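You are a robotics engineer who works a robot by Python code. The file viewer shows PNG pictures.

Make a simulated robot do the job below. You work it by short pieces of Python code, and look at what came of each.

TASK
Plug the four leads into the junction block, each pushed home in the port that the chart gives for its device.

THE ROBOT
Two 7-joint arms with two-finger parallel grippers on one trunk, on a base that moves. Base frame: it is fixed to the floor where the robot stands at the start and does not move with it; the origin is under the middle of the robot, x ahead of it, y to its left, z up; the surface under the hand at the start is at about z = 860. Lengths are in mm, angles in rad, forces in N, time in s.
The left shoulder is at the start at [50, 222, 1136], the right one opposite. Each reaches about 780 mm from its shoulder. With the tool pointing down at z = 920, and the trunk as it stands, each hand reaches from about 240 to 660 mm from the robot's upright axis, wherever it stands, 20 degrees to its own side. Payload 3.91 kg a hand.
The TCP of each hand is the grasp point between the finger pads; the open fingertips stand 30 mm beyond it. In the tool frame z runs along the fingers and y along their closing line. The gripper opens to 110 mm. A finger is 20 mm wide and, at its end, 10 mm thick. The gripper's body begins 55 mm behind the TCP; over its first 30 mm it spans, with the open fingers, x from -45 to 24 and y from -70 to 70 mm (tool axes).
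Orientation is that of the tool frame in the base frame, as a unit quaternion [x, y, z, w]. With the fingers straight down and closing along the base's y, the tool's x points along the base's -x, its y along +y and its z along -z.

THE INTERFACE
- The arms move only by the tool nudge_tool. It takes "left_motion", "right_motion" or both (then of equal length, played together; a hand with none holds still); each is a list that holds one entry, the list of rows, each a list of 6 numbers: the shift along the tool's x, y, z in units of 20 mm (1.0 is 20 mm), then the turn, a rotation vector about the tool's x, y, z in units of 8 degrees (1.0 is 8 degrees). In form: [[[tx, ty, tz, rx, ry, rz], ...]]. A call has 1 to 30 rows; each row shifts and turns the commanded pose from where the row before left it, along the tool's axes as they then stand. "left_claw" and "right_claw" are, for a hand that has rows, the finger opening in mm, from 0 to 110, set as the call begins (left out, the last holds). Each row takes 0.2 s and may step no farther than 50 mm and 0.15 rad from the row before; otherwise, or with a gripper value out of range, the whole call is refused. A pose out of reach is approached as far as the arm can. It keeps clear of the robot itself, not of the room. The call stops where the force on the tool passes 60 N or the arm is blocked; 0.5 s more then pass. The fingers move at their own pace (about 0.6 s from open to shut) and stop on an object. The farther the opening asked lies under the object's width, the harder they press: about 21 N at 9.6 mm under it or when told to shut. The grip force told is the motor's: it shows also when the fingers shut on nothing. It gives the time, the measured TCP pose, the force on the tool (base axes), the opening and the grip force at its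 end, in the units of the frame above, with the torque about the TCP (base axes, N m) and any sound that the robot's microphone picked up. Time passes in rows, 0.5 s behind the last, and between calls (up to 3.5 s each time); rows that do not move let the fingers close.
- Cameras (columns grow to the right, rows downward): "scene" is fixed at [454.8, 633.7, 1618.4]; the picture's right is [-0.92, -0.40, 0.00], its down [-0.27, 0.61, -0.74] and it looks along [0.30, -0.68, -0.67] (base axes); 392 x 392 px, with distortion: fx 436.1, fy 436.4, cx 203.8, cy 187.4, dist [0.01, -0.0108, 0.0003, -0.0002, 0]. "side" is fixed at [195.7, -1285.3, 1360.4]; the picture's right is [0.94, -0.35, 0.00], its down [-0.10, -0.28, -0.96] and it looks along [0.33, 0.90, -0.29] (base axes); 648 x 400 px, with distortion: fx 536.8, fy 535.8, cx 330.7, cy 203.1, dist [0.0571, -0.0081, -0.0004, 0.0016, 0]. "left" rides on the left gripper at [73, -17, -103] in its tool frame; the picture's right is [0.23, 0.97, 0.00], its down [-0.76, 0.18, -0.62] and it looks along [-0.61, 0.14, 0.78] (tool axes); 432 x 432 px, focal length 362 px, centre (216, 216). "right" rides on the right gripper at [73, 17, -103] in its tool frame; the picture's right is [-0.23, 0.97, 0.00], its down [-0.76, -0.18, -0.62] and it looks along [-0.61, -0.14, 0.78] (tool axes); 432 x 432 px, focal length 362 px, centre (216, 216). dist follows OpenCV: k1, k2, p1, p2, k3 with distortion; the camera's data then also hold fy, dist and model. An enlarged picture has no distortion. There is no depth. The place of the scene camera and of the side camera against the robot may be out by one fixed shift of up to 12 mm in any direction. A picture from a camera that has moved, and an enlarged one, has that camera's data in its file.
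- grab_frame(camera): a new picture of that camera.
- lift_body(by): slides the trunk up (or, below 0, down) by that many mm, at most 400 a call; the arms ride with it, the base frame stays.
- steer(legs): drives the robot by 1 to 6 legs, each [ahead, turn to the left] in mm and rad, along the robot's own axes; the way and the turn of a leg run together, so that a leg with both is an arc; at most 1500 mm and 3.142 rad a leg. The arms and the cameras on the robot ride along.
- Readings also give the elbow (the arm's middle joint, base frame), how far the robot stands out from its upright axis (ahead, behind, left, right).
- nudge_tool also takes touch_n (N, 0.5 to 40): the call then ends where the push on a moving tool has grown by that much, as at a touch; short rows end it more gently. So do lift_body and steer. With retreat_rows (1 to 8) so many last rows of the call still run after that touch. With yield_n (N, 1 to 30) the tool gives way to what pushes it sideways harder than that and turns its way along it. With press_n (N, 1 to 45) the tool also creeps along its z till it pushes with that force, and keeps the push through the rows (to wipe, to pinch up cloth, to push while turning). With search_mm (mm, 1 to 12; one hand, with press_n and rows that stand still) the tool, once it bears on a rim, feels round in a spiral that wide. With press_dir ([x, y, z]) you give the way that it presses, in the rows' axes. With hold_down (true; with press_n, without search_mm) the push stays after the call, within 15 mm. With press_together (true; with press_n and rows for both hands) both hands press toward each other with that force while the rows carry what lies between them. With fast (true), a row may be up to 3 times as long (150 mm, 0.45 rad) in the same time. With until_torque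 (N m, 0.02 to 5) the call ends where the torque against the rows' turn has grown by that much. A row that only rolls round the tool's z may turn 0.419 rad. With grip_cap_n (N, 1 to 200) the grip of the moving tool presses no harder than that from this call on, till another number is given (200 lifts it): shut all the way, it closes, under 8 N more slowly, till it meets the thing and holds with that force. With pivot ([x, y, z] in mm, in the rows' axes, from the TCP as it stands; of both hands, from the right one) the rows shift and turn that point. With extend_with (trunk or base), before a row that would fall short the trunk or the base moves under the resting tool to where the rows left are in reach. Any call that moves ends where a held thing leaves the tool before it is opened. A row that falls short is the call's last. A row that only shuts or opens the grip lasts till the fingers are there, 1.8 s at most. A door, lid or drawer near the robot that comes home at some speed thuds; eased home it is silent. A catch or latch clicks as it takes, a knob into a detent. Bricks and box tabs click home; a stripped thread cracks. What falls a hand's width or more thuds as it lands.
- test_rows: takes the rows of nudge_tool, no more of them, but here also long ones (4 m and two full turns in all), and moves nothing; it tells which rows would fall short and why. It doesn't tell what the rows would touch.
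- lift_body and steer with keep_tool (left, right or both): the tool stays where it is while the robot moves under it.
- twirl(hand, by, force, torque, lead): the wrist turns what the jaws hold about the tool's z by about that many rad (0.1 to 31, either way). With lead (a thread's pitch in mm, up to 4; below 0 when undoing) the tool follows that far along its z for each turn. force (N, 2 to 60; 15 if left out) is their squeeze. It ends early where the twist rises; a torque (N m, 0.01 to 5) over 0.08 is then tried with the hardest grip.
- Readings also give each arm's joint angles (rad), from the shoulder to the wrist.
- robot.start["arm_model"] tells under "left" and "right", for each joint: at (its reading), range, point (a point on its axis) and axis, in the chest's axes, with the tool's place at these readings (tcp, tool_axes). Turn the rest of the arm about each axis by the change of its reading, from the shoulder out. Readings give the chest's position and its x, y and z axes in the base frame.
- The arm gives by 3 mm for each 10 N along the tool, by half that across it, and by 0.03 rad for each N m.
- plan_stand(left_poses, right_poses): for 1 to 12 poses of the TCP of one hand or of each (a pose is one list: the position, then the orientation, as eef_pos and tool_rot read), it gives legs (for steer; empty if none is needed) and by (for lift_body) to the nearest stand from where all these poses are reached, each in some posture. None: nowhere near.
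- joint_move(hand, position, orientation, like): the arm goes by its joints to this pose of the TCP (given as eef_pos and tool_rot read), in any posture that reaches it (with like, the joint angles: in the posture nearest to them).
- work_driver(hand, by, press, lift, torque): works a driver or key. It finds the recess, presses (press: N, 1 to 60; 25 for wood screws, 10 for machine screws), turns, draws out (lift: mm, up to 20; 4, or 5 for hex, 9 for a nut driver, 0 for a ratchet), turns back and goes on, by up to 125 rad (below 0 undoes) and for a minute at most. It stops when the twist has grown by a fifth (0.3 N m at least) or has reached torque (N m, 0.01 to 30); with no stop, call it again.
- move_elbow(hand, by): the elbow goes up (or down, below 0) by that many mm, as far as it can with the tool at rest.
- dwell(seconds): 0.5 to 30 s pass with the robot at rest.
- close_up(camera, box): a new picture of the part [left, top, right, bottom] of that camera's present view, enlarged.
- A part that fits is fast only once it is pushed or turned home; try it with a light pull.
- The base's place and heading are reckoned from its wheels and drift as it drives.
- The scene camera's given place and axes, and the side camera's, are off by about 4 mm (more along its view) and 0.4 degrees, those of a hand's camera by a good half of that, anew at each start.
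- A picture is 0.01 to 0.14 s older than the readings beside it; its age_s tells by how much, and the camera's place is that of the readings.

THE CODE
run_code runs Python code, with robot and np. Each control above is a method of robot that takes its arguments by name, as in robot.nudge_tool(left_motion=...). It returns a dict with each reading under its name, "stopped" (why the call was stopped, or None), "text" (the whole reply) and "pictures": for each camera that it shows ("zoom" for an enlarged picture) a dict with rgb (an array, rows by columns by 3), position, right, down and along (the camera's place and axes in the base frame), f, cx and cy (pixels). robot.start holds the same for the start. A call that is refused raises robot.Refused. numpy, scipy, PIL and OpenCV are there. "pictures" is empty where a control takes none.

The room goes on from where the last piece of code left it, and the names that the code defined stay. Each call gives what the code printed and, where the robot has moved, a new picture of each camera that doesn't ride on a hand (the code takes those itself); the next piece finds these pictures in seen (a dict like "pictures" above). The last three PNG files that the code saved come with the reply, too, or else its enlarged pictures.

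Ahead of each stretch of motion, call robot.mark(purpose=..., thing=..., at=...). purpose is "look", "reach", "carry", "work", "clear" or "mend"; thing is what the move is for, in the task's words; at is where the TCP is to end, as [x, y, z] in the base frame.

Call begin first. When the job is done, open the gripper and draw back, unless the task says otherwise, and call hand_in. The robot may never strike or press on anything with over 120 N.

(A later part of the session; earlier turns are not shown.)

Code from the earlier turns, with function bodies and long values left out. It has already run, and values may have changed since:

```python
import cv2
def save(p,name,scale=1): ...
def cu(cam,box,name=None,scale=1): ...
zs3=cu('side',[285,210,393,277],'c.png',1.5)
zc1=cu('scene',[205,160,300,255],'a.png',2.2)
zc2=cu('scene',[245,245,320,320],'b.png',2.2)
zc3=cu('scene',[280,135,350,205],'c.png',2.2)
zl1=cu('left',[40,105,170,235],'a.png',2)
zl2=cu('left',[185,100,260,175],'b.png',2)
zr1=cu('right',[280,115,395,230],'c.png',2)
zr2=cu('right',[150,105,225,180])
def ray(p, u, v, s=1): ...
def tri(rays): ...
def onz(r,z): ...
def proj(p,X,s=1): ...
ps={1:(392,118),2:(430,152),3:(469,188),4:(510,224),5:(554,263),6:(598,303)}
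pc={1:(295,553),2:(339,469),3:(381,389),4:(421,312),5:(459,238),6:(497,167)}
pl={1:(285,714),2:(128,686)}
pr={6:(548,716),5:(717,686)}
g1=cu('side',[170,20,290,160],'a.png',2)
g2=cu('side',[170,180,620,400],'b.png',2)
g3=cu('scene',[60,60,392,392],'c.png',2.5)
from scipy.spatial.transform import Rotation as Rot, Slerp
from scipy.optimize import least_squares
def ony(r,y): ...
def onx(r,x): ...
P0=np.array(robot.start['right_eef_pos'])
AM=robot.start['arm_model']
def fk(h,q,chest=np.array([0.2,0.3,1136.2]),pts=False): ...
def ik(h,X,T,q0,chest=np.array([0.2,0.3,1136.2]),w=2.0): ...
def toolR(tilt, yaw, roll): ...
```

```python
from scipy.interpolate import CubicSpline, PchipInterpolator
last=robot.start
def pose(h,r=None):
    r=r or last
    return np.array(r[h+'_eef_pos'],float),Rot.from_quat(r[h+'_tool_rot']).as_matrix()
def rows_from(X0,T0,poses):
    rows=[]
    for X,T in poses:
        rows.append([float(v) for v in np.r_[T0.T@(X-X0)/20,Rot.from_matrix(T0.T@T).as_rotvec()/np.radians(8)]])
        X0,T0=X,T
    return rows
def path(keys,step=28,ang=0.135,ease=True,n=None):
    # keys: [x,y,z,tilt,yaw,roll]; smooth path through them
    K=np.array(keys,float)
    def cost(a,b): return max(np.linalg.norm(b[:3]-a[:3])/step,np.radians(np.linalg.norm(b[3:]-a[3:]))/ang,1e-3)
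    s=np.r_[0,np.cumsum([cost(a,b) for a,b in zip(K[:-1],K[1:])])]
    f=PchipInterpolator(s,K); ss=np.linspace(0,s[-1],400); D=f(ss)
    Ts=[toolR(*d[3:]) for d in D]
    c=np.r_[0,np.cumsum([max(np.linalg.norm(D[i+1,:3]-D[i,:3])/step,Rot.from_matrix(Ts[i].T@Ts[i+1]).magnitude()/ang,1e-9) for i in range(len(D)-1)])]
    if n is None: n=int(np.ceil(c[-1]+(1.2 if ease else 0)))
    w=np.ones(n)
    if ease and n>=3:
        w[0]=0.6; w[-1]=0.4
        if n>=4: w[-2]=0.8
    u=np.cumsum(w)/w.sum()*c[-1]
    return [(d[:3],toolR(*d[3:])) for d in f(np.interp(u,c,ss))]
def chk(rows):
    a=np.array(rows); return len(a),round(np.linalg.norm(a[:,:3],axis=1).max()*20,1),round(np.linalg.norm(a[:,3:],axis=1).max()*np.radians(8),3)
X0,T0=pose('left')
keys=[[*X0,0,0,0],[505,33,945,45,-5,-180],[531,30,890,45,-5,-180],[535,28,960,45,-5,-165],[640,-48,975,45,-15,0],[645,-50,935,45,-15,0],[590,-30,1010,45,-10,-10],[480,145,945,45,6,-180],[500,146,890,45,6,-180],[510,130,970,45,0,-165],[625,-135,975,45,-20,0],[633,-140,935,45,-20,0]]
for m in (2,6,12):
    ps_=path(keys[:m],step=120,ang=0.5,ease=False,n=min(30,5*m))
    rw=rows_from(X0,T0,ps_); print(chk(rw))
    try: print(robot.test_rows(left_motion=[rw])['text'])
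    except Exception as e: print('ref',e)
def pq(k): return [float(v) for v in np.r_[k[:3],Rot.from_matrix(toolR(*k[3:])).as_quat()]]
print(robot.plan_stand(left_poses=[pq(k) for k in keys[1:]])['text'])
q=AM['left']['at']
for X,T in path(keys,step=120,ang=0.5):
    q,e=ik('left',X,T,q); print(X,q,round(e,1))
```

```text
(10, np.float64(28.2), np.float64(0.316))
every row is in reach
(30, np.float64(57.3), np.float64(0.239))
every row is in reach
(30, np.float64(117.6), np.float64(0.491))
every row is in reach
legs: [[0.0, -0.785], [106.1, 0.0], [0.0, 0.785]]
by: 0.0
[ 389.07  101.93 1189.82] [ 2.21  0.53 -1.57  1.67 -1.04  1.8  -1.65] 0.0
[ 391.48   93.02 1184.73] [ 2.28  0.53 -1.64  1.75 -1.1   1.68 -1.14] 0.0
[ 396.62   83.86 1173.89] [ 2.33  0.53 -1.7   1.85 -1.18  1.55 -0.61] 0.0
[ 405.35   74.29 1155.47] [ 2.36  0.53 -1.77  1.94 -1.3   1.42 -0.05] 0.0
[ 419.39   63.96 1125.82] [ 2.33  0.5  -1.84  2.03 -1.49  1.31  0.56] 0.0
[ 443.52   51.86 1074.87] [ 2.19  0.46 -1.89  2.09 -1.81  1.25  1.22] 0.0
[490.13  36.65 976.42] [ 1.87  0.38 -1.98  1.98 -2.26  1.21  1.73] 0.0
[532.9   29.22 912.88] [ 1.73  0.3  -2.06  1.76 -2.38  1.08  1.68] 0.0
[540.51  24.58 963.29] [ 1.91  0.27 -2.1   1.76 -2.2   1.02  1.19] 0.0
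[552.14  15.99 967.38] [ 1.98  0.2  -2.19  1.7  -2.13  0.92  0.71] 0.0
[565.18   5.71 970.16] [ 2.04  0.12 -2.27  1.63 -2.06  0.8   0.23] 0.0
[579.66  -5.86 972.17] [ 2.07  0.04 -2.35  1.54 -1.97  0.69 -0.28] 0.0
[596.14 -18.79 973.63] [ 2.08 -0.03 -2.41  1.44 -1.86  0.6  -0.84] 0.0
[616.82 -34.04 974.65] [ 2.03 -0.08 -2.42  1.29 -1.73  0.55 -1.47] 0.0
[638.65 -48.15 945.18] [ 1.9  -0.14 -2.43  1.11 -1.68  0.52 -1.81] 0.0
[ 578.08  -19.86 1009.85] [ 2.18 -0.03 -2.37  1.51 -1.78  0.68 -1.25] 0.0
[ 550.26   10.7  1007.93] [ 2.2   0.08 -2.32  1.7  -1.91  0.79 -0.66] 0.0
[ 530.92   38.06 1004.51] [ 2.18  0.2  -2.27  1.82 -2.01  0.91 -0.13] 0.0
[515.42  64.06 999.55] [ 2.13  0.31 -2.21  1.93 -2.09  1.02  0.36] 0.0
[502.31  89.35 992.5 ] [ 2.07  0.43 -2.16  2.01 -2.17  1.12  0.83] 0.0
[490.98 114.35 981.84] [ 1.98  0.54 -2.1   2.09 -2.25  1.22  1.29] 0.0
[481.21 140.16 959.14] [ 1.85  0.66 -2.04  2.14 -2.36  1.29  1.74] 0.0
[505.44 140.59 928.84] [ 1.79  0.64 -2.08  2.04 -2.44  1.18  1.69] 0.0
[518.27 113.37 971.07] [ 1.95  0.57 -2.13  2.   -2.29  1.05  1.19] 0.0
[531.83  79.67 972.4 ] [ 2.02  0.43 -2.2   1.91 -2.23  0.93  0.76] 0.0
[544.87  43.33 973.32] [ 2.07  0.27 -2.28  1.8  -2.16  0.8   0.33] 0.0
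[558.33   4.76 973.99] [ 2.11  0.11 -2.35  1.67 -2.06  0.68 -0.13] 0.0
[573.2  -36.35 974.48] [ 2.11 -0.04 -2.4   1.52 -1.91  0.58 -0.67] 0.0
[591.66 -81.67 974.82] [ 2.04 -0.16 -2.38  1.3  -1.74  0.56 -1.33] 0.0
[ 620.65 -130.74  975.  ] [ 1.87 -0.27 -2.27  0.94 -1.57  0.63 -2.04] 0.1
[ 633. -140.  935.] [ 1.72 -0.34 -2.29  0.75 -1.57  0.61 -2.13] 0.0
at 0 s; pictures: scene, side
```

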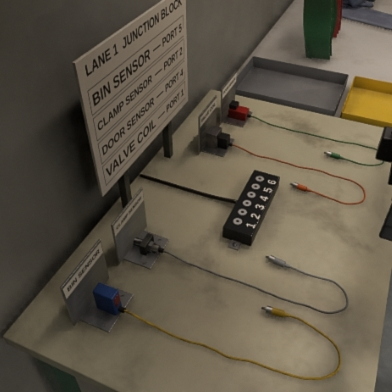

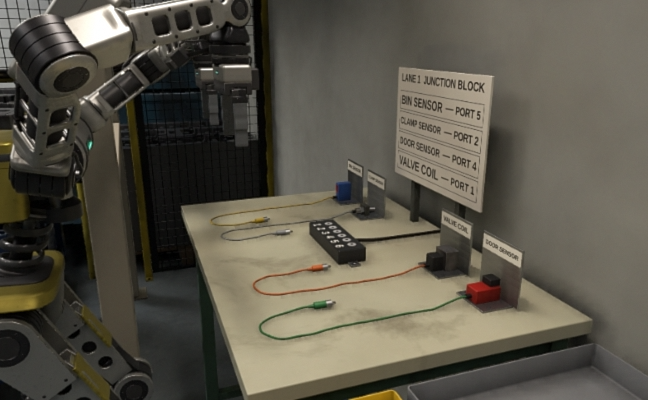

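```python
X0,T0=pose('right')
keys=[[*X0,0,0,0],[520,-221,945,45,-4,180],[548,-222,890,45,-4,180],[550,-220,960,45,-4,165],[640,-25,975,45,5,0],[645,-22,935,45,5,0],[590,-40,1010,45,5,10],[470,-388,945,45,-5,180],[495,-388,890,45,-5,180],[500,-380,970,45,0,165],[635,-120,975,45,5,0],[645,-118,935,45,5,0]]
for m in (2,6,12):
    ps_=path(keys[:m],step=120,ang=0.5,ease=False,n=min(30,5*m))
    rw=rows_from(X0,T0,ps_); print(chk(rw))
    try: print(robot.test_rows(right_motion=[rw])['text'])
    except Exception as e: print('ref',e)
q=[1.8,0.5,-2,1.9,-2.3,1.2,1.5]
for k in keys[1:]:
    q,e=ik('right',np.array(k[:3]),toolR(*k[3:]),q); print(k,q,round(e,1),fk('right',q,pts=True)[2][3])
q=[1.8,0.5,2,1.9,2.3,1.2,1.5]
for k in keys[1:]:
    q,e=ik('right',np.array(k[:3]),toolR(*k[3:]),q); print(k,q,round(e,1),fk('right',q,pts=True)[2][3])
```

```text
(10, np.float64(32.6), np.float64(0.33))
every row is in reach
(30, np.float64(58.7), np.float64(0.245))
right hand would fall short: row 23, 24, 25, 26, 27, 28, 29, 30 (row 23: joint 1, 2 at its end (1 is at the shoulder); short by 8.0 mm and 0.105 rad; another posture of the arm reaches the last pose; with extend_with the robot looks for a place from which the rows are in reach)
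(30, np.float64(112.8), np.float64(0.487))
right hand would fall short: row 12, 13, 14, 15, 16, 17, 29, 30 (row 12: joint 1, 2 at its end (1 is at the shoulder); short by 24.0 mm and 0.332 rad; another posture of the arm reaches the last pose; with extend_with the robot looks for a place from which the rows are in reach)
[520, -221, 945, 45, -4, 180] [ 1.8   0.91 -2.05  2.04 -2.42  1.06  1.53] 0.0 [ 244.32 -445.59 1171.84]
[548, -222, 890, 45, -4, 180] [ 1.66  0.82 -2.07  1.87 -2.53  0.95  1.59] 0.0 [ 265.36 -428.3  1145.85]
[550, -220, 960, 45, -4, 165] [ 1.87  0.84 -2.09  1.92 -2.32  0.99  1.22] 0.0 [ 255.77 -431.68 1188.37]
[640, -25, 975, 45, 5, 0] [ 1.92  0.1  -2.25  1.29 -1.89  0.74 -1.74] 0.1 [ 334.07 -236.73 1226.67]
[645, -22, 935, 45, 5, 0] [ 1.83  0.07 -2.28  1.22 -1.96  0.7  -1.68] 0.0 [ 341.36 -226.58 1200.96]
[590, -40, 1010, 45, 5, 10] [ 2.06  0.23 -2.21  1.58 -1.95  0.84 -1.45] 0.0 [ 315.1  -273.83 1263.17]
[470, -388, 945, 45, -5, 180] [ 1.94  1.49 -2.16  2.08 -2.31  0.82  1.  ] 0.1 [  91.68 -517.28 1140.38]
[495, -388, 890, 45, -5, 180] [ 1.77  1.35 -2.19  1.94 -2.49  0.67  1.21] 0.0 [ 132.65 -508.55 1141.2 ]
[500, -380, 970, 45, 0, 165] [ 1.97  1.41 -2.12  1.98 -2.13  0.78  0.57] 0.0 [ 113.74 -512.96 1151.58]
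[635, -120, 975, 45, 5, 0] [ 2.03  0.31 -2.4   1.47 -1.94  0.6  -1.72] 0.1 [ 314.27 -300.54 1250.54]
[645, -118, 935, 45, 5, 0] [ 1.92  0.28 -2.41  1.39 -2.03  0.57 -1.66] 0.0 [ 327.23 -291.1  1222.55]
[520, -221, 945, 45, -4, 180] [2.95 2.55 2.55 2.44 2.63 1.26 0.96] 194.0 [  17.59 -379.73  885.18]
[548, -222, 890, 45, -4, 180] [2.95 2.42 2.55 2.29 2.66 1.08 1.13] 197.1 [  21.65 -409.15  905.75]
[550, -220, 960, 45, -4, 165] [2.95 2.55 2.55 2.44 2.6  1.23 0.71] 223.3 [  17.59 -379.73  885.18]
[640, -25, 975, 45, 5, 0] [ 2.95  2.55  2.55  2.39  2.73  0.9  -2.25] 324.0 [  17.59 -379.73  885.18]
[645, -22, 935, 45, 5, 0] [ 2.95  2.55  2.55  2.32  2.74  0.85 -2.23] 317.8 [  17.59 -379.73  885.18]
[590, -40, 1010, 45, 5, 10] [ 2.95  2.55  2.55  2.48  2.76  1.   -2.12] 292.2 [  17.59 -379.73  885.18]
[470, -388, 945, 45, -5, 180] [2.95 0.84 2.55 2.21 2.54 0.34 2.8 ] 81.5 [ 103.16 -451.3  1319.38]
[495, -388, 890, 45, -5, 180] [2.95 1.19 2.55 2.13 2.75 0.4  2.31] 105.6 [  85.63 -502.71 1230.42]
[500, -380, 970, 45, 0, 165] [2.77 0.54 2.55 2.22 2.23 0.54 2.98] 99.4 [ 155.24 -385.55 1362.41]
[635, -120, 975, 45, 5, 0] [ 1.97 -0.38  2.55  1.08  1.45  0.6   2.23] 80.8 [ 315.28 -121.46 1229.08]
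[645, -118, 935, 45, 5, 0] [ 1.85 -0.38  2.55  1.01  1.49  0.52  2.22] 72.3 [ 324.03 -121.46 1198.75]
at 0 s; pictures: scene, side
```

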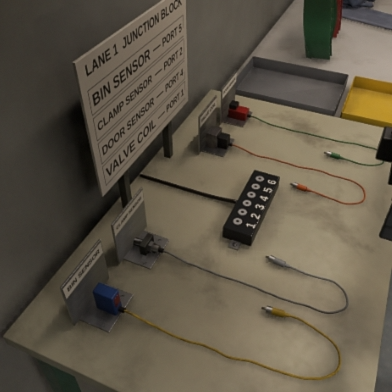

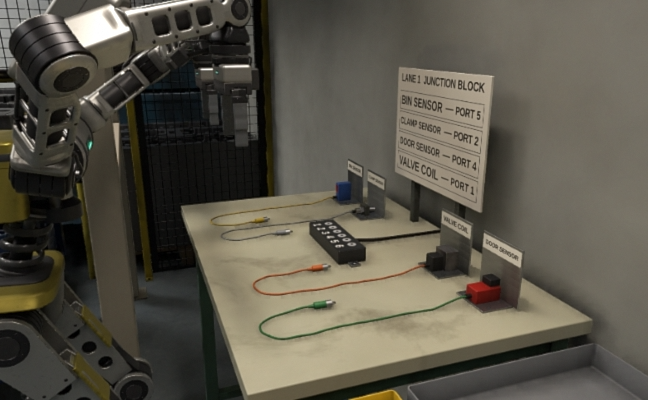

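```python
from scipy import ndimage as ndi
FULL={'scene':robot.start['pictures']['scene'],'side':robot.start['pictures']['side']}
def full(cam): return robot.grab_frame(camera=cam)['pictures'][cam]
def zoom_at(cam,X,half=None,F=None):
    F=F or full(cam); u,v=proj(F,X); H,W=F['rgb'].shape[:2]
    hw=half or W/12; hh=hw*H/W
    u=np.clip(u,hw,W-hw); v=np.clip(v,hh,H-hh)
    return cu(cam,[round(u-hw),round(v-hh),round(u+hw),round(v+hh)])
def rings(z):
    g=cv2.GaussianBlur(z['rgb'].astype(np.float32).mean(2),(0,0),0.7)
    g4=cv2.resize(g,None,fx=3,fy=3,interpolation=cv2.INTER_CUBIC)
    m=(g4>75).astype(np.uint8)
    cs,hi=cv2.findContours(m,cv2.RETR_CCOMP,cv2.CHAIN_APPROX_NONE); out=[]
    for i,c in enumerate(cs):
        if hi[0][i][3]!=-1 or hi[0][i][2]==-1 or len(c)<60: continue
        e=cv2.fitEllipse(c); A=cv2.contourArea(c)
        ch=max([cs[j] for j in range(len(cs)) if hi[0][j][3]==i],key=cv2.contourArea)
        if len(ch)<12: continue
        e2=cv2.fitEllipse(ch)
        if abs(A/(np.pi*e[1][0]*e[1][1]/4)-1)<0.01 and 0.05<cv2.contourArea(ch)/A<0.2:
            out.append(((np.array(e[0])+0.5)/3-0.5,(np.array(e2[0])+0.5)/3-0.5,max(e[1])/3,max(e2[1])/3))
    return out
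PORT={k:np.array([660,-22-32.2*(k-1),895.]) for k in range(1,7)}
OBS=[]  # (cam, picture meta, name, uv)
def meta(z): return {k:v for k,v in z.items() if k!='rgb'}
def obs_ports(cam,ks,half=None):
    F=full(cam)
    for k in ks:
        z=zoom_at(cam,PORT[k],half,F); rs=rings(z)
        if not rs: print(cam,k,'none'); continue
        p=proj(z,PORT[k]); b=min(rs,key=lambda t:np.linalg.norm(t[0]-p))
        X=onz(ray(z,*b[0]),PORT[k][2]); d=(X-z['position'])@z['along']
        if np.linalg.norm(X-PORT[k])>15: print(cam,k,'far',X); continue
        OBS.append((cam,meta(z),'p%d'%k,b[0])); print(cam,k,X,'hole',onz(ray(z,*b[1]),PORT[k][2]),'dia %.1f %.1f'%(b[2]*d/z['f'],b[3]*d/z['f']))
obs_ports('scene',range(1,7));obs_ports('side',range(1,7));obs_ports('left',[1,2]);obs_ports('right',[6])
PL={'grey':(np.array([577,27,867.5]),np.array([522,32,867.5])),'yellow':(np.array([546,151,867.5]),np.array([491,145,867.5])),'orange':(np.array([592,-226,867.5]),np.array([537,-222,867.5])),'green':(np.array([540,-393,867.5]),np.array([485,-388,867.5]))}
PZ={}
for n,(a,b) in PL.items():
    for cam in ('scene','side','left' if n in('grey','yellow') else 'right'):
        PZ[n,cam,0]=zoom_at(cam,(a+b)/2)
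def mosaic(zs,name,cols=2,size=None):
    ims=[z['rgb'] if isinstance(z,dict) else z for z in zs]
    H=max(i.shape[0] for i in ims);W=max(i.shape[1] for i in ims)
    M=np.zeros((H*int(np.ceil(len(ims)/cols)),W*cols,3),np.uint8)
    for j,i in enumerate(ims): M[(j//cols)*H:(j//cols)*H+i.shape[0],(j%cols)*W:(j%cols)*W+i.shape[1]]=i
    save(M,name,size or 1)
mosaic([PZ[n,'side',0] for n in PL],'a.png')
```

```text
scene 1 [658.54 -26.54 895.  ] hole [658.77 -27.02 895.  ] dia 20.4 6.9
scene 2 [658.63 -58.92 895.  ] hole [658.86 -59.4  895.  ] dia 20.4 6.9
scene 3 [658.64 -91.39 895.  ] hole [658.89 -91.81 895.  ] dia 20.5 6.9
scene 4 [ 658.61 -123.56  895.  ] hole [ 658.86 -124.1   895.  ] dia 20.5 6.9
scene 5 [ 658.51 -155.92  895.  ] hole [ 658.76 -156.4   895.  ] dia 20.5 7.0
scene 6 [ 658.68 -188.35  895.  ] hole [ 658.91 -188.84  895.  ] dia 20.5 7.0
side 1 far [651.83 -36.24 895.  ]
side 2 far [651.95 -67.71 895.  ]
side 3 far [652.05 -99.47 895.  ]
side 4 [ 652.08 -131.14  895.  ] hole [ 652.6 -130.   895. ] dia 20.3 6.2
side 5 [ 652.18 -162.91  895.  ] hole [ 652.72 -161.69  895.  ] dia 20.3 6.3
side 6 [ 652.45 -194.37  895.  ] hole [ 653.01 -193.14  895.  ] dia 20.3 6.4
left 1 [661.26 -20.89 895.  ] hole [661.81 -20.99 895.  ] dia 21.1 6.8
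left 2 [661.29 -52.68 895.  ] hole [661.85 -52.81 895.  ] dia 21.8 6.9
right 6 [ 664.51 -180.77  895.  ] hole [ 665.09 -180.57  895.  ] dia 21.5 7.0
at 0 s; pictures: a.png
```

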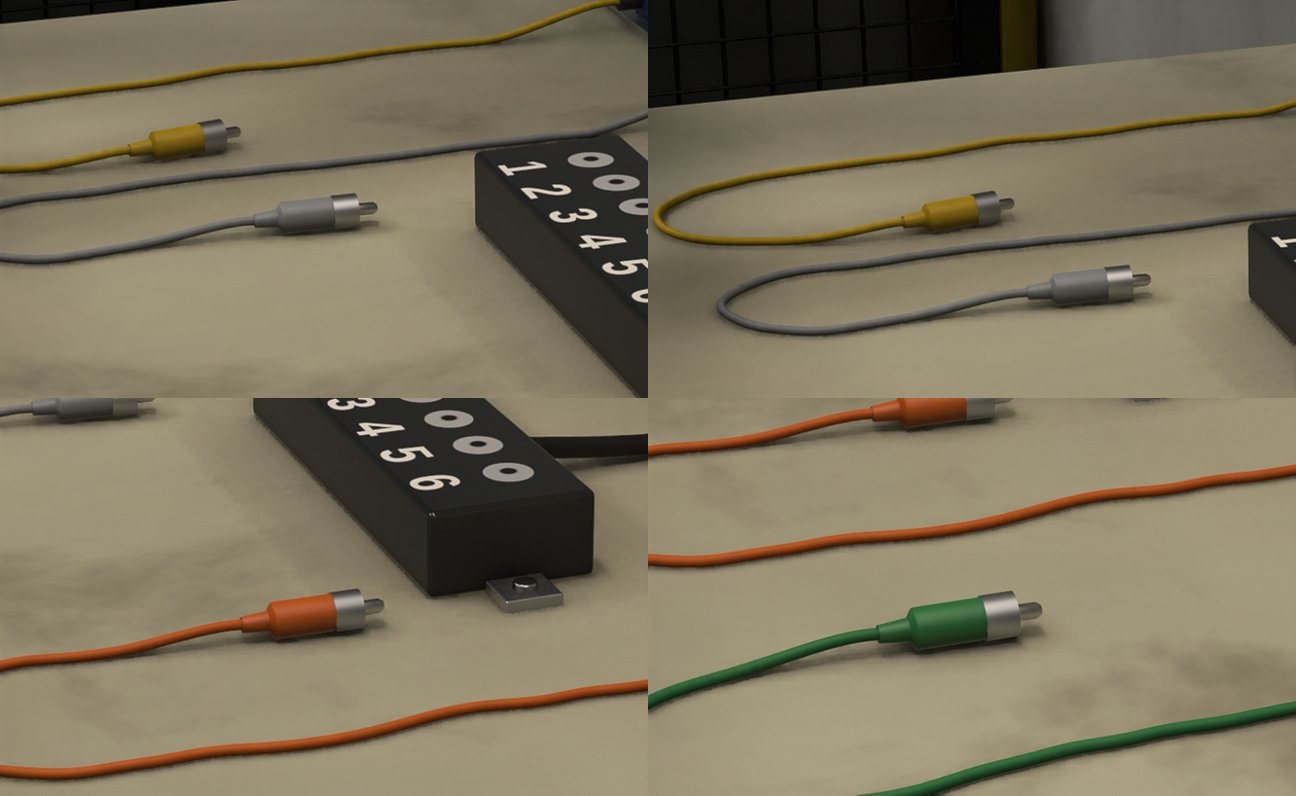

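```python
for k in (1,2,3):
    z=zoom_at('side',PORT[k]); p=proj(z,PORT[k]+[-8,-13,0]); b=min(rings(z),key=lambda t:np.linalg.norm(t[0]-p)); OBS.append(('side',meta(z),'p%d'%k,b[0]))
FZ={'l0':cu('left',[30,95,102,167]),'l1':cu('left',[310,155,382,227]),'r0':cu('right',[40,155,112,227]),'r1':cu('right',[330,95,402,167])}
CMD={h:pose(h) for h in('left','right')}
KEY={h:[*pose(h)[0],0,0,0] for h in('left','right')}
def show(r,hs):
    print('t',r['time_s'],'stopped:',r['stopped'])
    for h in hs:
        X,T=pose(h,r); print(h,X,'err',X-CMD[h][0],'rot err deg',np.degrees(Rot.from_matrix(T@CMD[h][1].T).as_rotvec()),'F',r[h+'_contact_force'],'M',r[h+'_moment'],'gap',r[h+'_finger_gap'],r[h+'_grasp_force'],'q',r[h+'_joint angles'])
    known=set(robot.start.keys())
    for k in r:
        if k not in known: print('  ',k,r[k])
def go(step=28,ang=0.135,n=None,ease=True,**kw):
    global last
    hs=[h for h in('left','right') if h in kw]; ks={h:kw.pop(h) for h in hs}
    if n is None: n=max(len(path([KEY[h]]+ks[h],step,ang,ease)) for h in hs)
    P={h:path([KEY[h]]+ks[h],step,ang,ease,n) for h in hs}
    for h in hs:
        rw=rows_from(*CMD[h],P[h]); print(h,'rows',chk(rw)); kw[h+'_motion']=[rw]
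    r=robot.nudge_tool(**kw); last=r
    for h in hs:
        CMD[h]=P[h][-1]; KEY[h]=list(ks[h][-1])
    show(r,hs)
    if r['stopped']:
        for h in hs: CMD[h]=pose(h); KEY[h][:3]=list(CMD[h][0])
    return r
robot.mark(purpose='reach',thing='plug of the clamp sensor lead',at=[530,31,890])
r=go(left=[[455,65,1090,18,-2,-115],[522,32,930,45,-5,-180]],left_claw=44)
print(r['pictures'].keys())
F=full('left'); save(F,'a.png',2)
```

```text
left rows (25, np.float64(23.2), np.float64(0.134))
t 5.4 stopped: None
left [523.   31.7 931. ] err [ 1.  -0.3  1. ] rot err deg [-0.14 -0.07  0.23] F [0.4, 0.0, 0.3] M [-0.01, 0.01, 0.02] gap 44.4 0.0 q [1.93, 0.229, -2.231, 1.829, -2.29, 0.981, 1.899]
   left joints allow a turn about the tool's z of [5.236, -1.92]
dict_keys([])
at 5 s; pictures: scene, side, a.png
```

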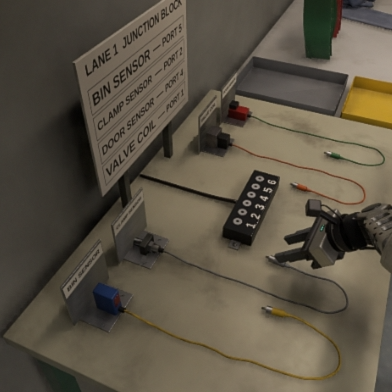

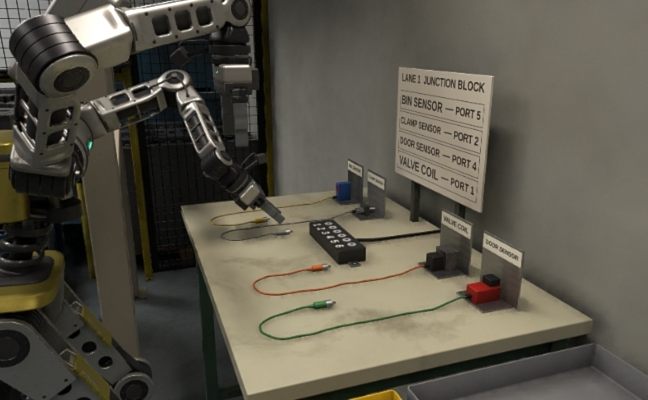

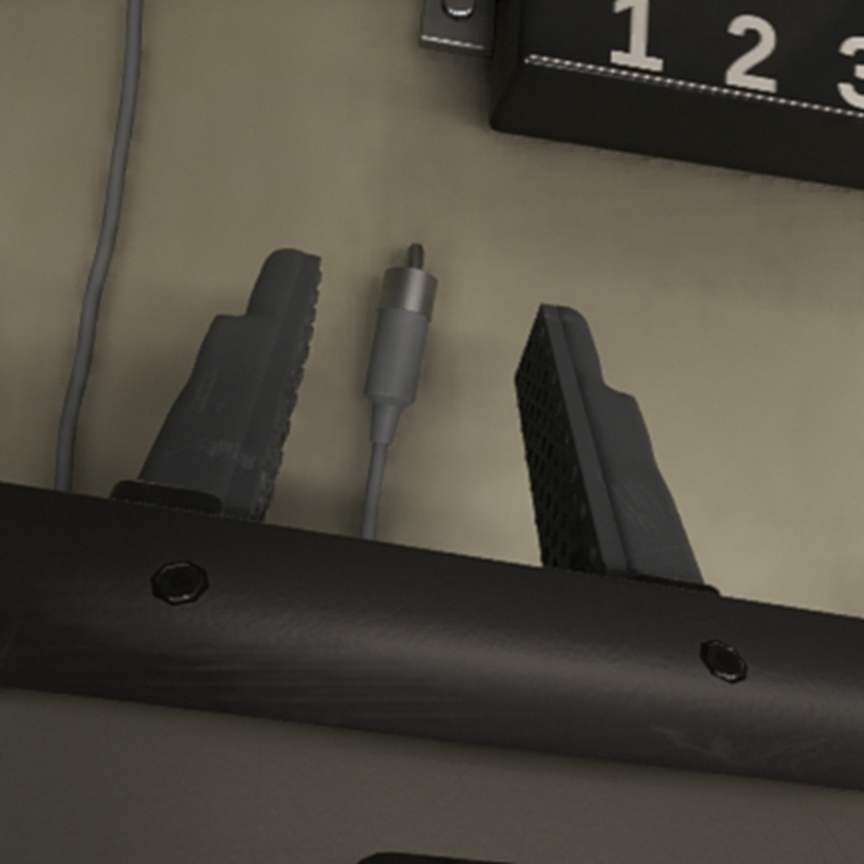

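```python
za=cu('left',[100,105,330,235],'a.png',3)
zb=cu('left',[195,0,345,100],'b.png',2)
zs=zoom_at('side',[545,30,895]); save(zs,'c.png',2)
PZ['grey','left',1]=cu('left',[140,115,260,235])
X,T=pose('left')
for s in(-1,1):
    for x in (10,-10): print(s,x,proj(za,X+T@[x,s*22.2,30],3),proj(zs,X+T@[x,s*22.2,30],2),proj(zs,X+T@[x,s*32.2,30],2))
print(T.T@(za['position']-X))
```

```text
-1 10 [375.89 391.96] [656.09 273.4 ] [647.96 260.59]
-1 -10 [337.8  635.38] [596.52 337.81] [588.78 324.6 ]
1 10 [985.61 522.34] [693.45 332.29] [702.16 346.03]
1 -10 [902.74 746.33] [632.13 398.55] [640.44 412.72]
[  72.92  -17.   -102.96]
at 5 s; pictures: a.png, b.png, c.png
```

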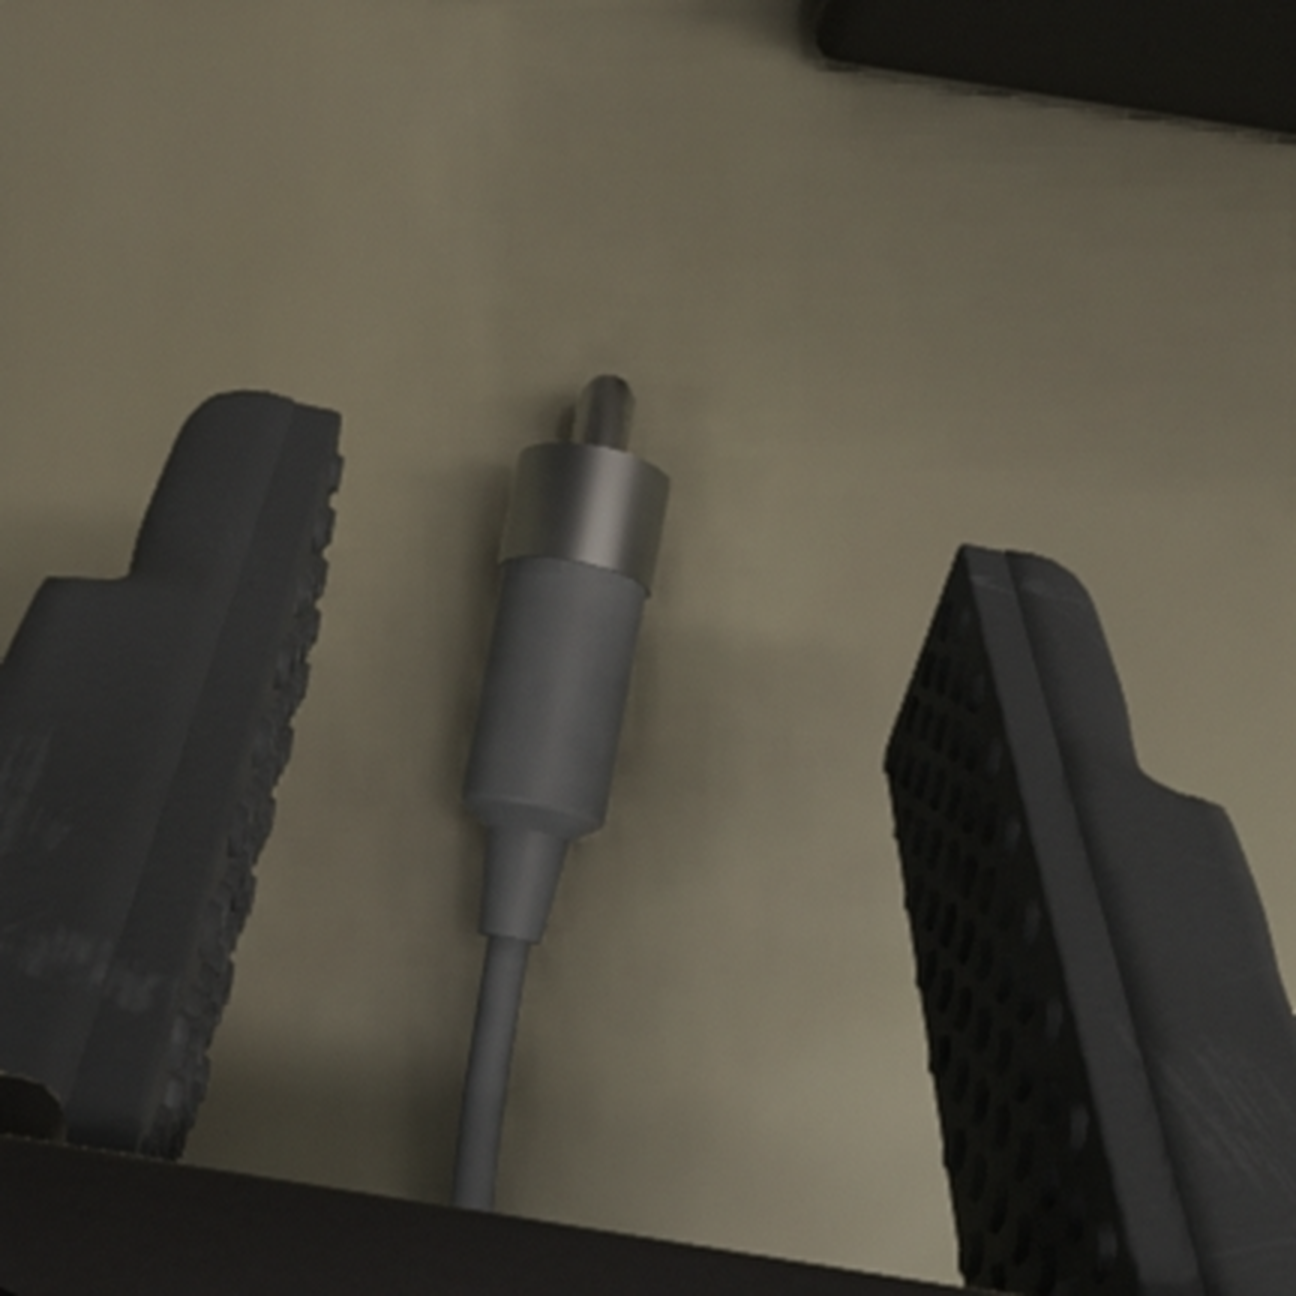

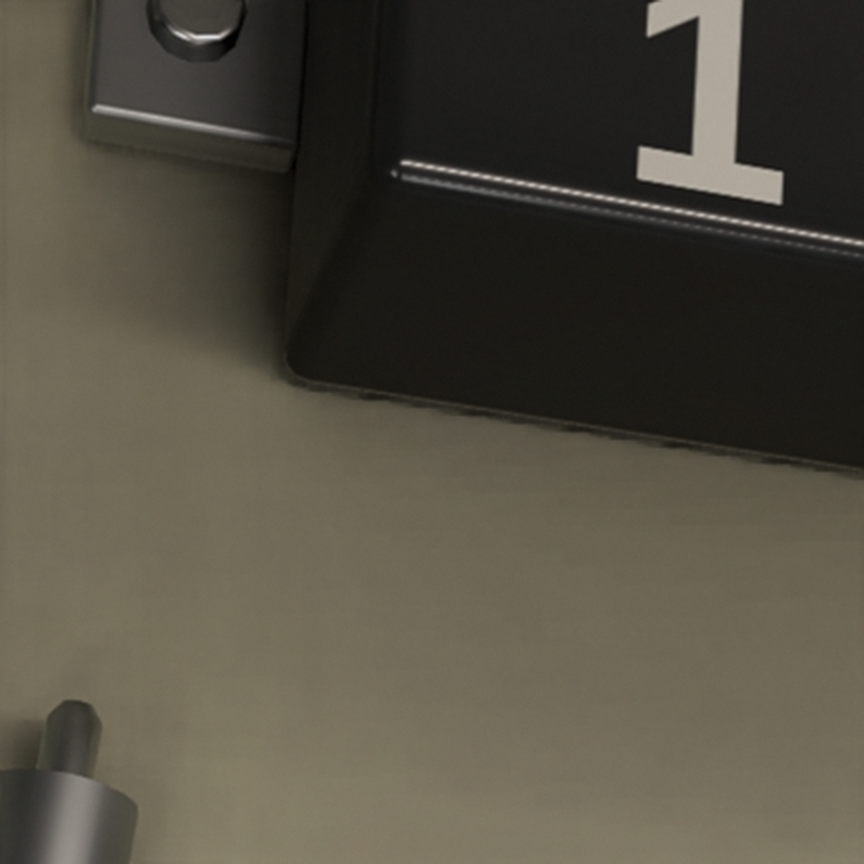

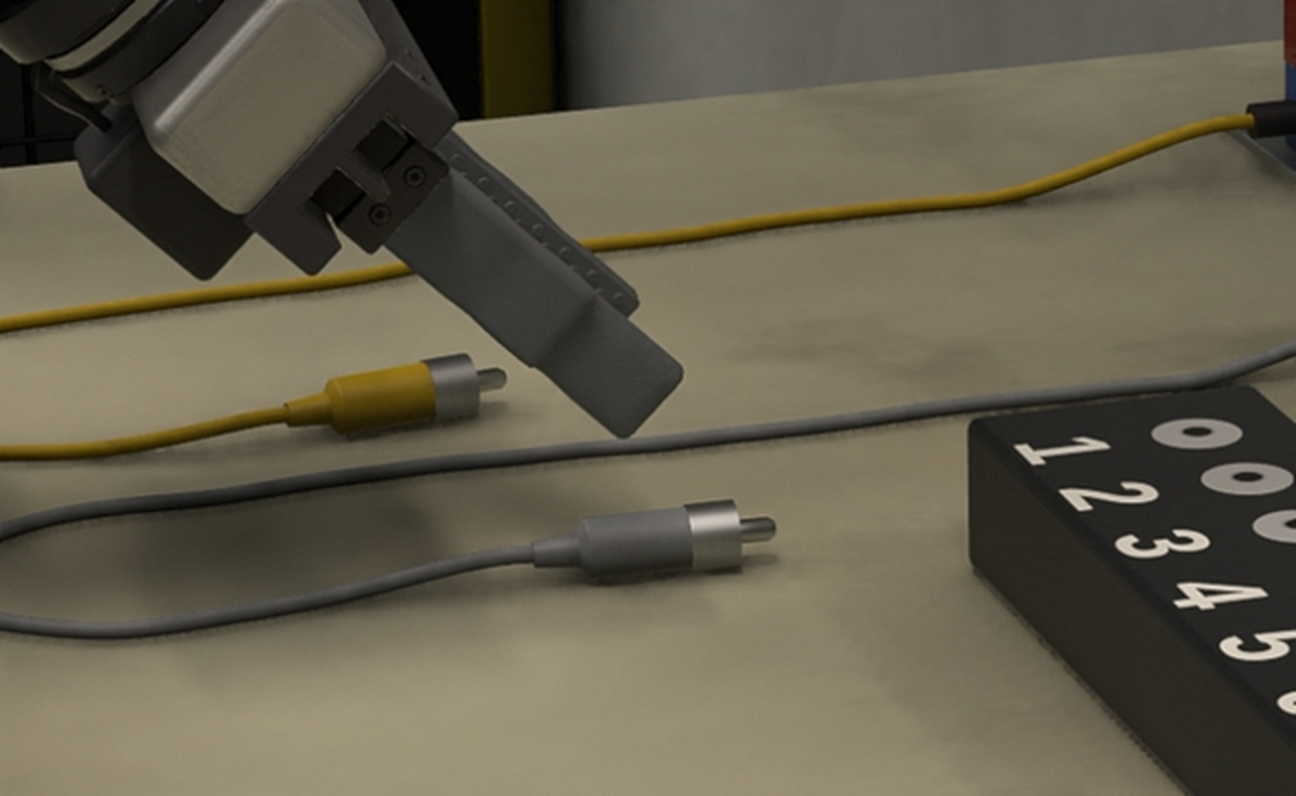

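```python
def add(cam,z,name,uv,s=1): OBS.append((cam,meta(z),name,(np.array(uv,float)+0.5)/s-0.5))
KN=[] # known world points
def addk(cam,z,X,uv,s=1,sig=0.6): KN.append((cam,meta(z),np.array(X),(np.array(uv,float)+0.5)/s-0.5,sig))
X,T=pose('left')
for p,uv in [([10,-22.6,30],(341,413)),([10,22.6,30],(962,544)),([-10,22.6,30],(885,766))]: addk('left',za,X+T@p,uv,3)
for p,uv in [([10,30,30],(684,373)),([-10,30,30],(625,439)),([10,-22.6,30],(640,300))]: addk('side',zs,X+T@p,uv,2,0.8)
Xs,Ts=pose('left',robot.start)
for p,uv in [([10,-55.4,30],(235,36)),([-10,-55.4,30],(239,328))]: addk('left',zl1,Xs+Ts@p,uv,2)
add('left',za,'grey_t',(609,376),3);add('left',za,'grey_r',(510,938),3)
add('left',zl1,'grey_t',(573,349),2);add('left',zl1,'grey_r',(623,101),2)
add('scene',zc2,'grey_t',(236,134),2.2);add('scene',zc2,'grey_r',(514,250),2.2)
add('side',zs,'grey_t',(776,526),2);add('side',zs,'grey_r',(533,554),2)
add('side',zs,'yellow_t',(506,376),2);add('side',zs,'yellow_r',(287,414),2)
add('left',zl2,'yellow_t',(432,649),2);add('left',zl2,'yellow_r',(498,194),2)
add('scene',zc2,'yellow_t',(189,722),2.2);add('scene',zc2,'yellow_r',(514,812),2.2)
add('right',zr1,'orange_t',(266,387),2);add('right',zr1,'orange_r',(268,121),2)
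add('scene',zc3,'orange_t',(119,600),2.2);add('scene',zc3,'orange_r',(377,686),2.2)
add('side',zs3,'orange_t',(414,501),1.5);add('side',zs3,'orange_r',(204,530),1.5)
add('right',zr2,'green_t',(501,618),2);add('right',zr2,'green_r',(414,194),2)
add('scene',zc3,'green_t',(538,214),2.2);add('scene',zc3,'green_r',(780,288),2.2)
add('side',PZ['green','side',0],'green_t',(1042-648,608-398));add('side',PZ['green','side',0],'green_r',(879-648,633-398))
add('left',zb,'one_a',(637,179),2);add('left',zb,'one_b',(783,205),2)
add('left',zl1,'one_a',(319,560),2);add('left',zl1,'one_b',(249,549),2)
add('side',zs,'one_a',(1014,444),2);add('side',zs,'one_b',(1031,466),2)
add('scene',zc1,'one_a',(446,623),2.2);add('scene',zc1,'one_b',(461,585),2.2)
CAMS=['left','right','scene','side']; CAL={c:np.zeros(6) for c in CAMS}
def cor(cam,z,c=None):
    c=CAL[cam] if c is None else c
    A=np.c_[z['right'],z['down'],z['along']]; B=A@Rot.from_rotvec(np.radians(c[3:])).as_matrix()
    o=dict(z); o.update(position=np.array(z['position'])+A@c[:3],right=B[:,0],down=B[:,1],along=B[:,2]); return o
PT={}
def ba(verbose=True):
    names=sorted({o[2] for o in OBS})
    names=[n for n in names if sum(o[2]==n for o in OBS)>1]
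    x0=np.r_[np.concatenate([CAL[c] for c in CAMS]),np.concatenate([tri([ray(o[1],*o[3]) for o in OBS if o[2]==n])[0] for n in names])]
    def res(cam,z,X,uv,C):
        zz=cor(cam,z,C[cam]); return (proj(zz,X)-uv)*((X-zz['position'])@zz['along'])/z['f']
    def f(x):
        C={c:x[6*i:6*i+6] for i,c in enumerate(CAMS)}; P={n:x[24+3*i:27+3*i] for i,n in enumerate(names)}; R=[]
        for cam,z,n,uv in OBS:
            if n in P: R+=list(res(cam,z,P[n],uv,C)/((0.25 if n[0]=='p' else 0.4)))
        for cam,z,X,uv,sg in KN: R+=list(res(cam,z,X,uv,C)/sg)
        for c in CAMS: R+=list(C[c]/([2,2,2.5,.2,.2,.2] if c in('left','right') else [7,7,8,.35,.35,.35]))
        for k in range(2,7): R.append((P['p%d'%k][2]-P['p1'][2])/0.1)
        for k in range(2,6): R+=list((P['p%d'%(k-1)]+P['p%d'%(k+1)]-2*P['p%d'%k])/0.1)
        for n in names:
            if n[-2:] in('_t','_r') and n!='grey_t': R.append((P[n][2]-P['grey_t'][2])/0.4)
            if n[:3]=='one': R.append((P[n][2]-P['p1'][2])/0.5)
        return np.array(R)
    s=least_squares(f,x0); cov=np.linalg.inv(s.jac.T@s.jac); sd=np.sqrt(np.diag(cov))
    for i,c in enumerate(CAMS): CAL[c]=s.x[6*i:6*i+6]; print(c,CAL[c],'+-',sd[6*i:6*i+6])
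    for i,n in enumerate(names):
        PT[n]=s.x[24+3*i:27+3*i]
        if verbose: print(n,PT[n],'+-',sd[24+3*i:27+3*i])
    for k in range(1,7): PORT[k]=PT['p%d'%k]
    print('rms',np.sqrt(np.mean(s.fun**2)),'max',np.abs(s.fun).max(),np.abs(s.fun).argmax()//2)
ba()
zz=cor('left',za)
for nme,uv in [('collarL',(520,451)),('collarR',(669,480)),('collarL2',(498,563)),('collarR2',(650,598)),('bodyL',(465,800)),('bodyR',(604,826)),('pinL',(574,430)),('pinR',(630,441))]:
    Y=onz(ray(zz,*uv,3),PT['grey_t'][2]); a=PT['grey_t']-PT['grey_r']; a/=np.linalg.norm(a); print(nme,(PT['grey_t']-Y)@a,np.cross(a,Y-PT['grey_t'])[2])
zz=cor('left',za)
for uv in [(1140,775),(1225,808),(1090,600),(1296,1020),(130,577),(48,580),(185,425)]:
    o,d=ray(zz,*uv,3); o=T.T@(o-X); d=T.T@d; print(uv,onx((o,d),10))
```

```text
left [ 2.56 -1.86 -1.01 -0.21 -0.17  0.01] +- [0.44 0.42 0.75 0.08 0.08 0.13]
right [ 0.81 -1.26  1.37  0.12  0.06 -0.08] +- [1.49 1.41 1.58 0.15 0.15 0.13]
scene [-7.43  1.86  8.94 -0.15  0.2  -0.27] +- [2.98 2.89 2.32 0.17 0.17 0.15]
side [ 1.69 -5.86  7.05 -0.    0.06  0.11] +- [3.29 2.55 3.75 0.11 0.13 0.16]
green_r [ 485.06 -386.47  866.8 ] +- [0.93 1.21 0.59]
green_t [ 540.23 -390.91  867.26] +- [0.95 1.19 0.59]
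grey_r [521.92  32.86 866.71] +- [0.32 0.33 0.54]
grey_t [577.09  27.98 867.05] +- [0.36 0.34 0.51]
one_a [619.71 -13.89 895.4 ] +- [0.45 0.43 0.56]
one_b [619.88 -27.44 895.23] +- [0.45 0.45 0.55]
orange_r [ 536.83 -220.49  866.77] +- [0.66 0.84 0.55]
orange_t [ 592.08 -224.12  867.19] +- [0.69 0.84 0.56]
p1 [660.9 -20.3 895.3] +- [0.49 0.47 0.54]
p2 [660.93 -52.25 895.3 ] +- [0.5  0.49 0.54]
p3 [660.95 -84.2  895.3 ] +- [0.53 0.53 0.54]
p4 [ 660.98 -116.15  895.3 ] +- [0.56 0.59 0.54]
p5 [ 661.01 -148.09  895.3 ] +- [0.6  0.66 0.54]
p6 [ 661.06 -180.03  895.31] +- [0.65 0.74 0.54]
yellow_r [490.85 146.33 866.79] +- [0.42 0.42 0.56]
yellow_t [545.9  152.42 867.32] +- [0.44 0.42 0.56]
rms 0.4410202134103357 max 1.3220920707395836 55
collarL 9.01790773300399 7.128181304982452
collarR 8.701798098611725 -7.480947037738347
collarL2 20.235262454307637 7.285113476677214
collarR2 20.559477542368523 -7.6007421073599195
bodyL 43.211400036564605 6.366901064588452
bodyR 43.157461790207655 -6.955769005555675
pinL 5.8385320216571825 2.399782746578009
pinR 5.716964638937831 -3.1046427909110497
(1140, 775) [10.   31.4   3.51]
(1225, 808) [10.   36.71  1.61]
(1090, 600) [10.   31.87 25.48]
(1296, 1020) [ 10.    36.27 -18.45]
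(130, 577) [ 10.   -31.84   3.45]
(48, 580) [ 10.   -36.13   1.4 ]
(185, 425) [ 10.   -32.24  23.56]
at 5 s; pictures: none, as the robot has not moved
```

```python
def grasp_key(tip,rear,roll,back=32.5,z=889.2):
    a=tip-rear; a[2]=0; a/=np.linalg.norm(a); c=tip-a*(back+14.14)
    return [c[0],c[1],z,45,np.degrees(np.arctan2(a[1],a[0])),roll]
def sync(h):
    CMD[h]=pose(h); KEY[h][:3]=list(CMD[h][0])
k=grasp_key(PT['grey_t'],PT['grey_r'],-180); print(k)
sync('left')
robot.mark(purpose='reach',thing='plug of the clamp sensor lead',at=[float(v) for v in k[:3]])
r=go(left=[k],step=12)
za=cu('left',[100,105,330,235],'a.png',2)
zs=zoom_at('side',[545,30,885]); save(zs,'c.png',2)
```

```text
[np.float64(530.6343074064599), np.float64(32.086846027035776), 889.2, 45, np.float64(-5.054846426093814), -180]
left rows (5, np.float64(11.2), np.float64(0.005))
t 6.8 stopped: None
left [530.3  32.9 887.5] err [-0.33  0.81 -1.7 ] rot err deg [-0.02 -0.07 -0.29] F [0.0, -0.2, -0.2] M [-0.01, 0.01, -0.04] gap 44.4 0.1 q [1.815, 0.213, -2.255, 1.756, -2.402, 0.962, 1.929]
   left joints allow a turn about the tool's z of [5.236, -1.92]
at 7 s; pictures: scene, side, a.png, c.png
```

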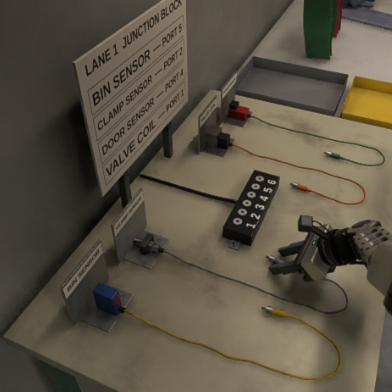

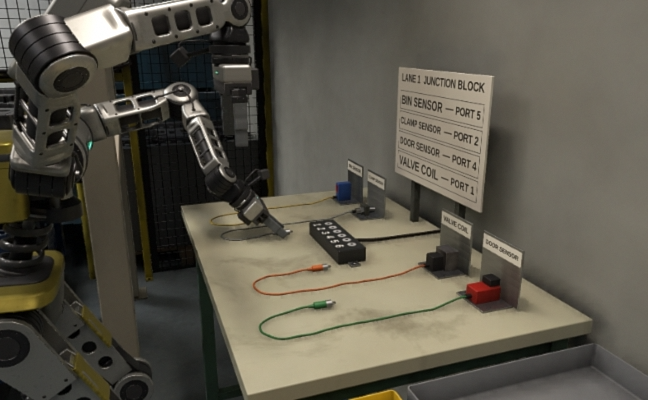

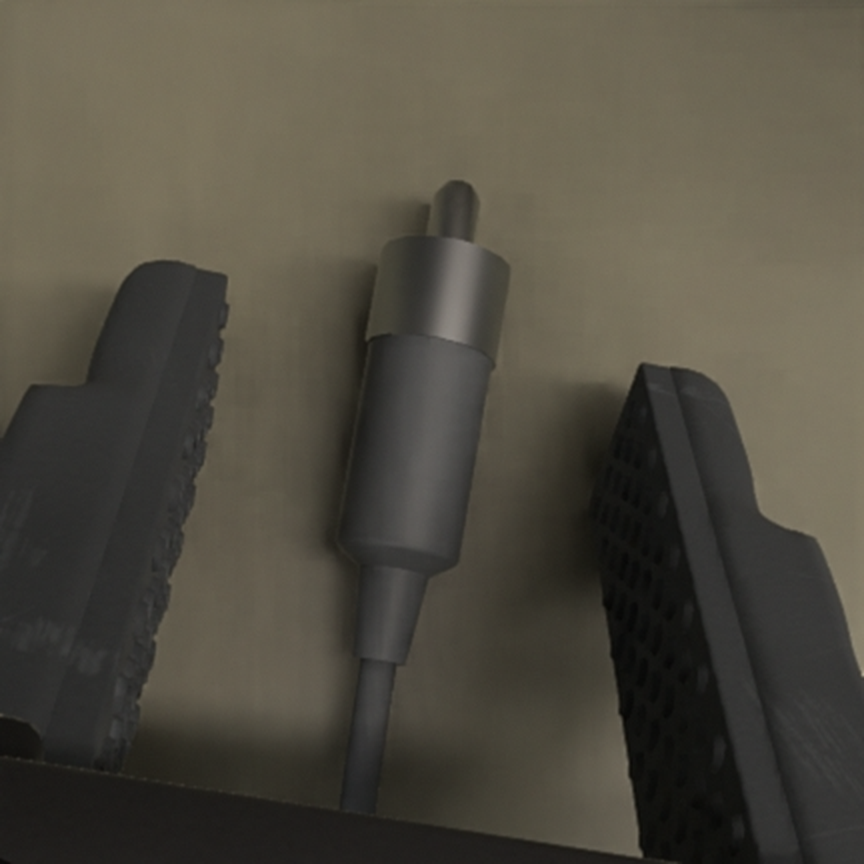

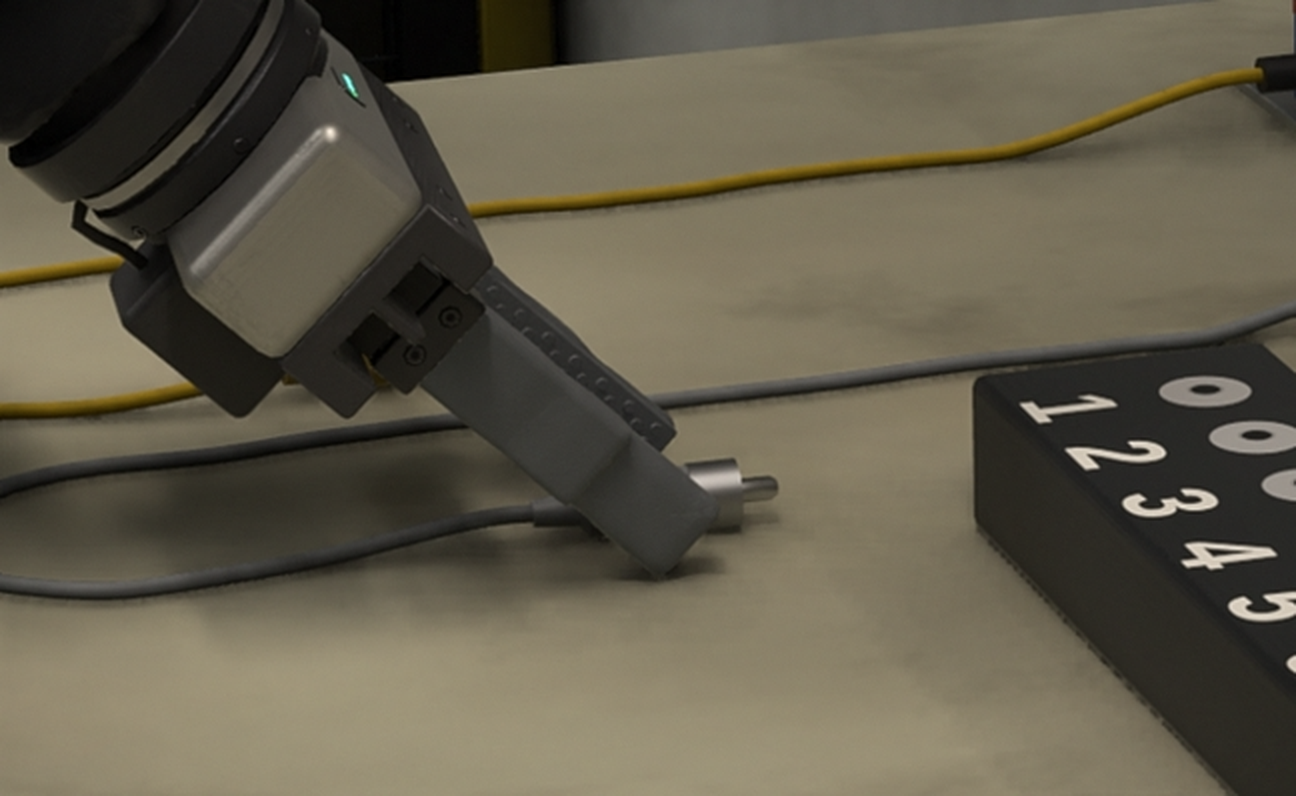

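```python
add('left',za,'grey_t',(458,181),2);add('left',za,'grey_r',(380,659),2)
Xc,Tc=np.array([522,32,930.]),toolR(45,-5,-180)
CMD['left']=(Xc+Tc@T.T@(CMD['left'][0]-X),Tc@T.T@CMD['left'][1]); KEY['left'][:3]=list(CMD['left'][0]); print(CMD['left'][0])
ba(False); print(PT['grey_t'],PT['grey_r'],PORT[2])
def claw(h,g,n=1,**kw):
    global last
    r=robot.nudge_tool(**{h+'_motion':[[[0]*6]*n],h+'_claw':g},**kw); last=r; show(r,[h]); return r
r=claw('left',0)
za=cu('left',[150,110,280,240],'a.png',2); HOLD={'left':za}
zs=zoom_at('side',[545,30,885]); save(zs,'c.png',2)
XG,TG=pose('left'); print(TG.T@(PT['grey_t']-XG),TG.T@(PT['grey_r']-XG))
```

```text
[529.59  32.46 888.19]
left [ 2.58 -2.12 -0.9  -0.23 -0.17  0.02] +- [0.44 0.41 0.73 0.08 0.08 0.13]
right [ 0.81 -1.32  1.32  0.12  0.06 -0.09] +- [1.49 1.41 1.58 0.15 0.15 0.13]
scene [-7.32  1.6   8.95 -0.16  0.2  -0.29] +- [2.98 2.88 2.31 0.17 0.17 0.15]
side [ 1.78 -5.96  7.18 -0.    0.05  0.12] +- [3.29 2.55 3.74 0.11 0.13 0.16]
rms 0.532719552270805 max 2.8430949596518893 49
[576.69  27.95 867.09] [521.69  32.8  866.79] [660.73 -52.23 895.33]
t 7.6 stopped: None
left [530.3  32.9 887.4] err [ 0.71  0.44 -0.79] rot err deg [-0.12 -0.14 -0.16] F [-0.4, -0.5, 0.5] M [-0.02, 0.01, 0.03] gap 12.9 21.1 q [1.815, 0.213, -2.255, 1.758, -2.402, 0.962, 1.929]
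   left_mean force [-0.28, 0.04, 0.43]
   right_mean force [-0.14, -0.32, -0.18]
   left joints allow a turn about the tool's z of [5.236, -1.92]
[18.57  0.54 47.37] [-20.64   0.92   8.49]
at 8 s; pictures: scene, side, a.png, c.png
```

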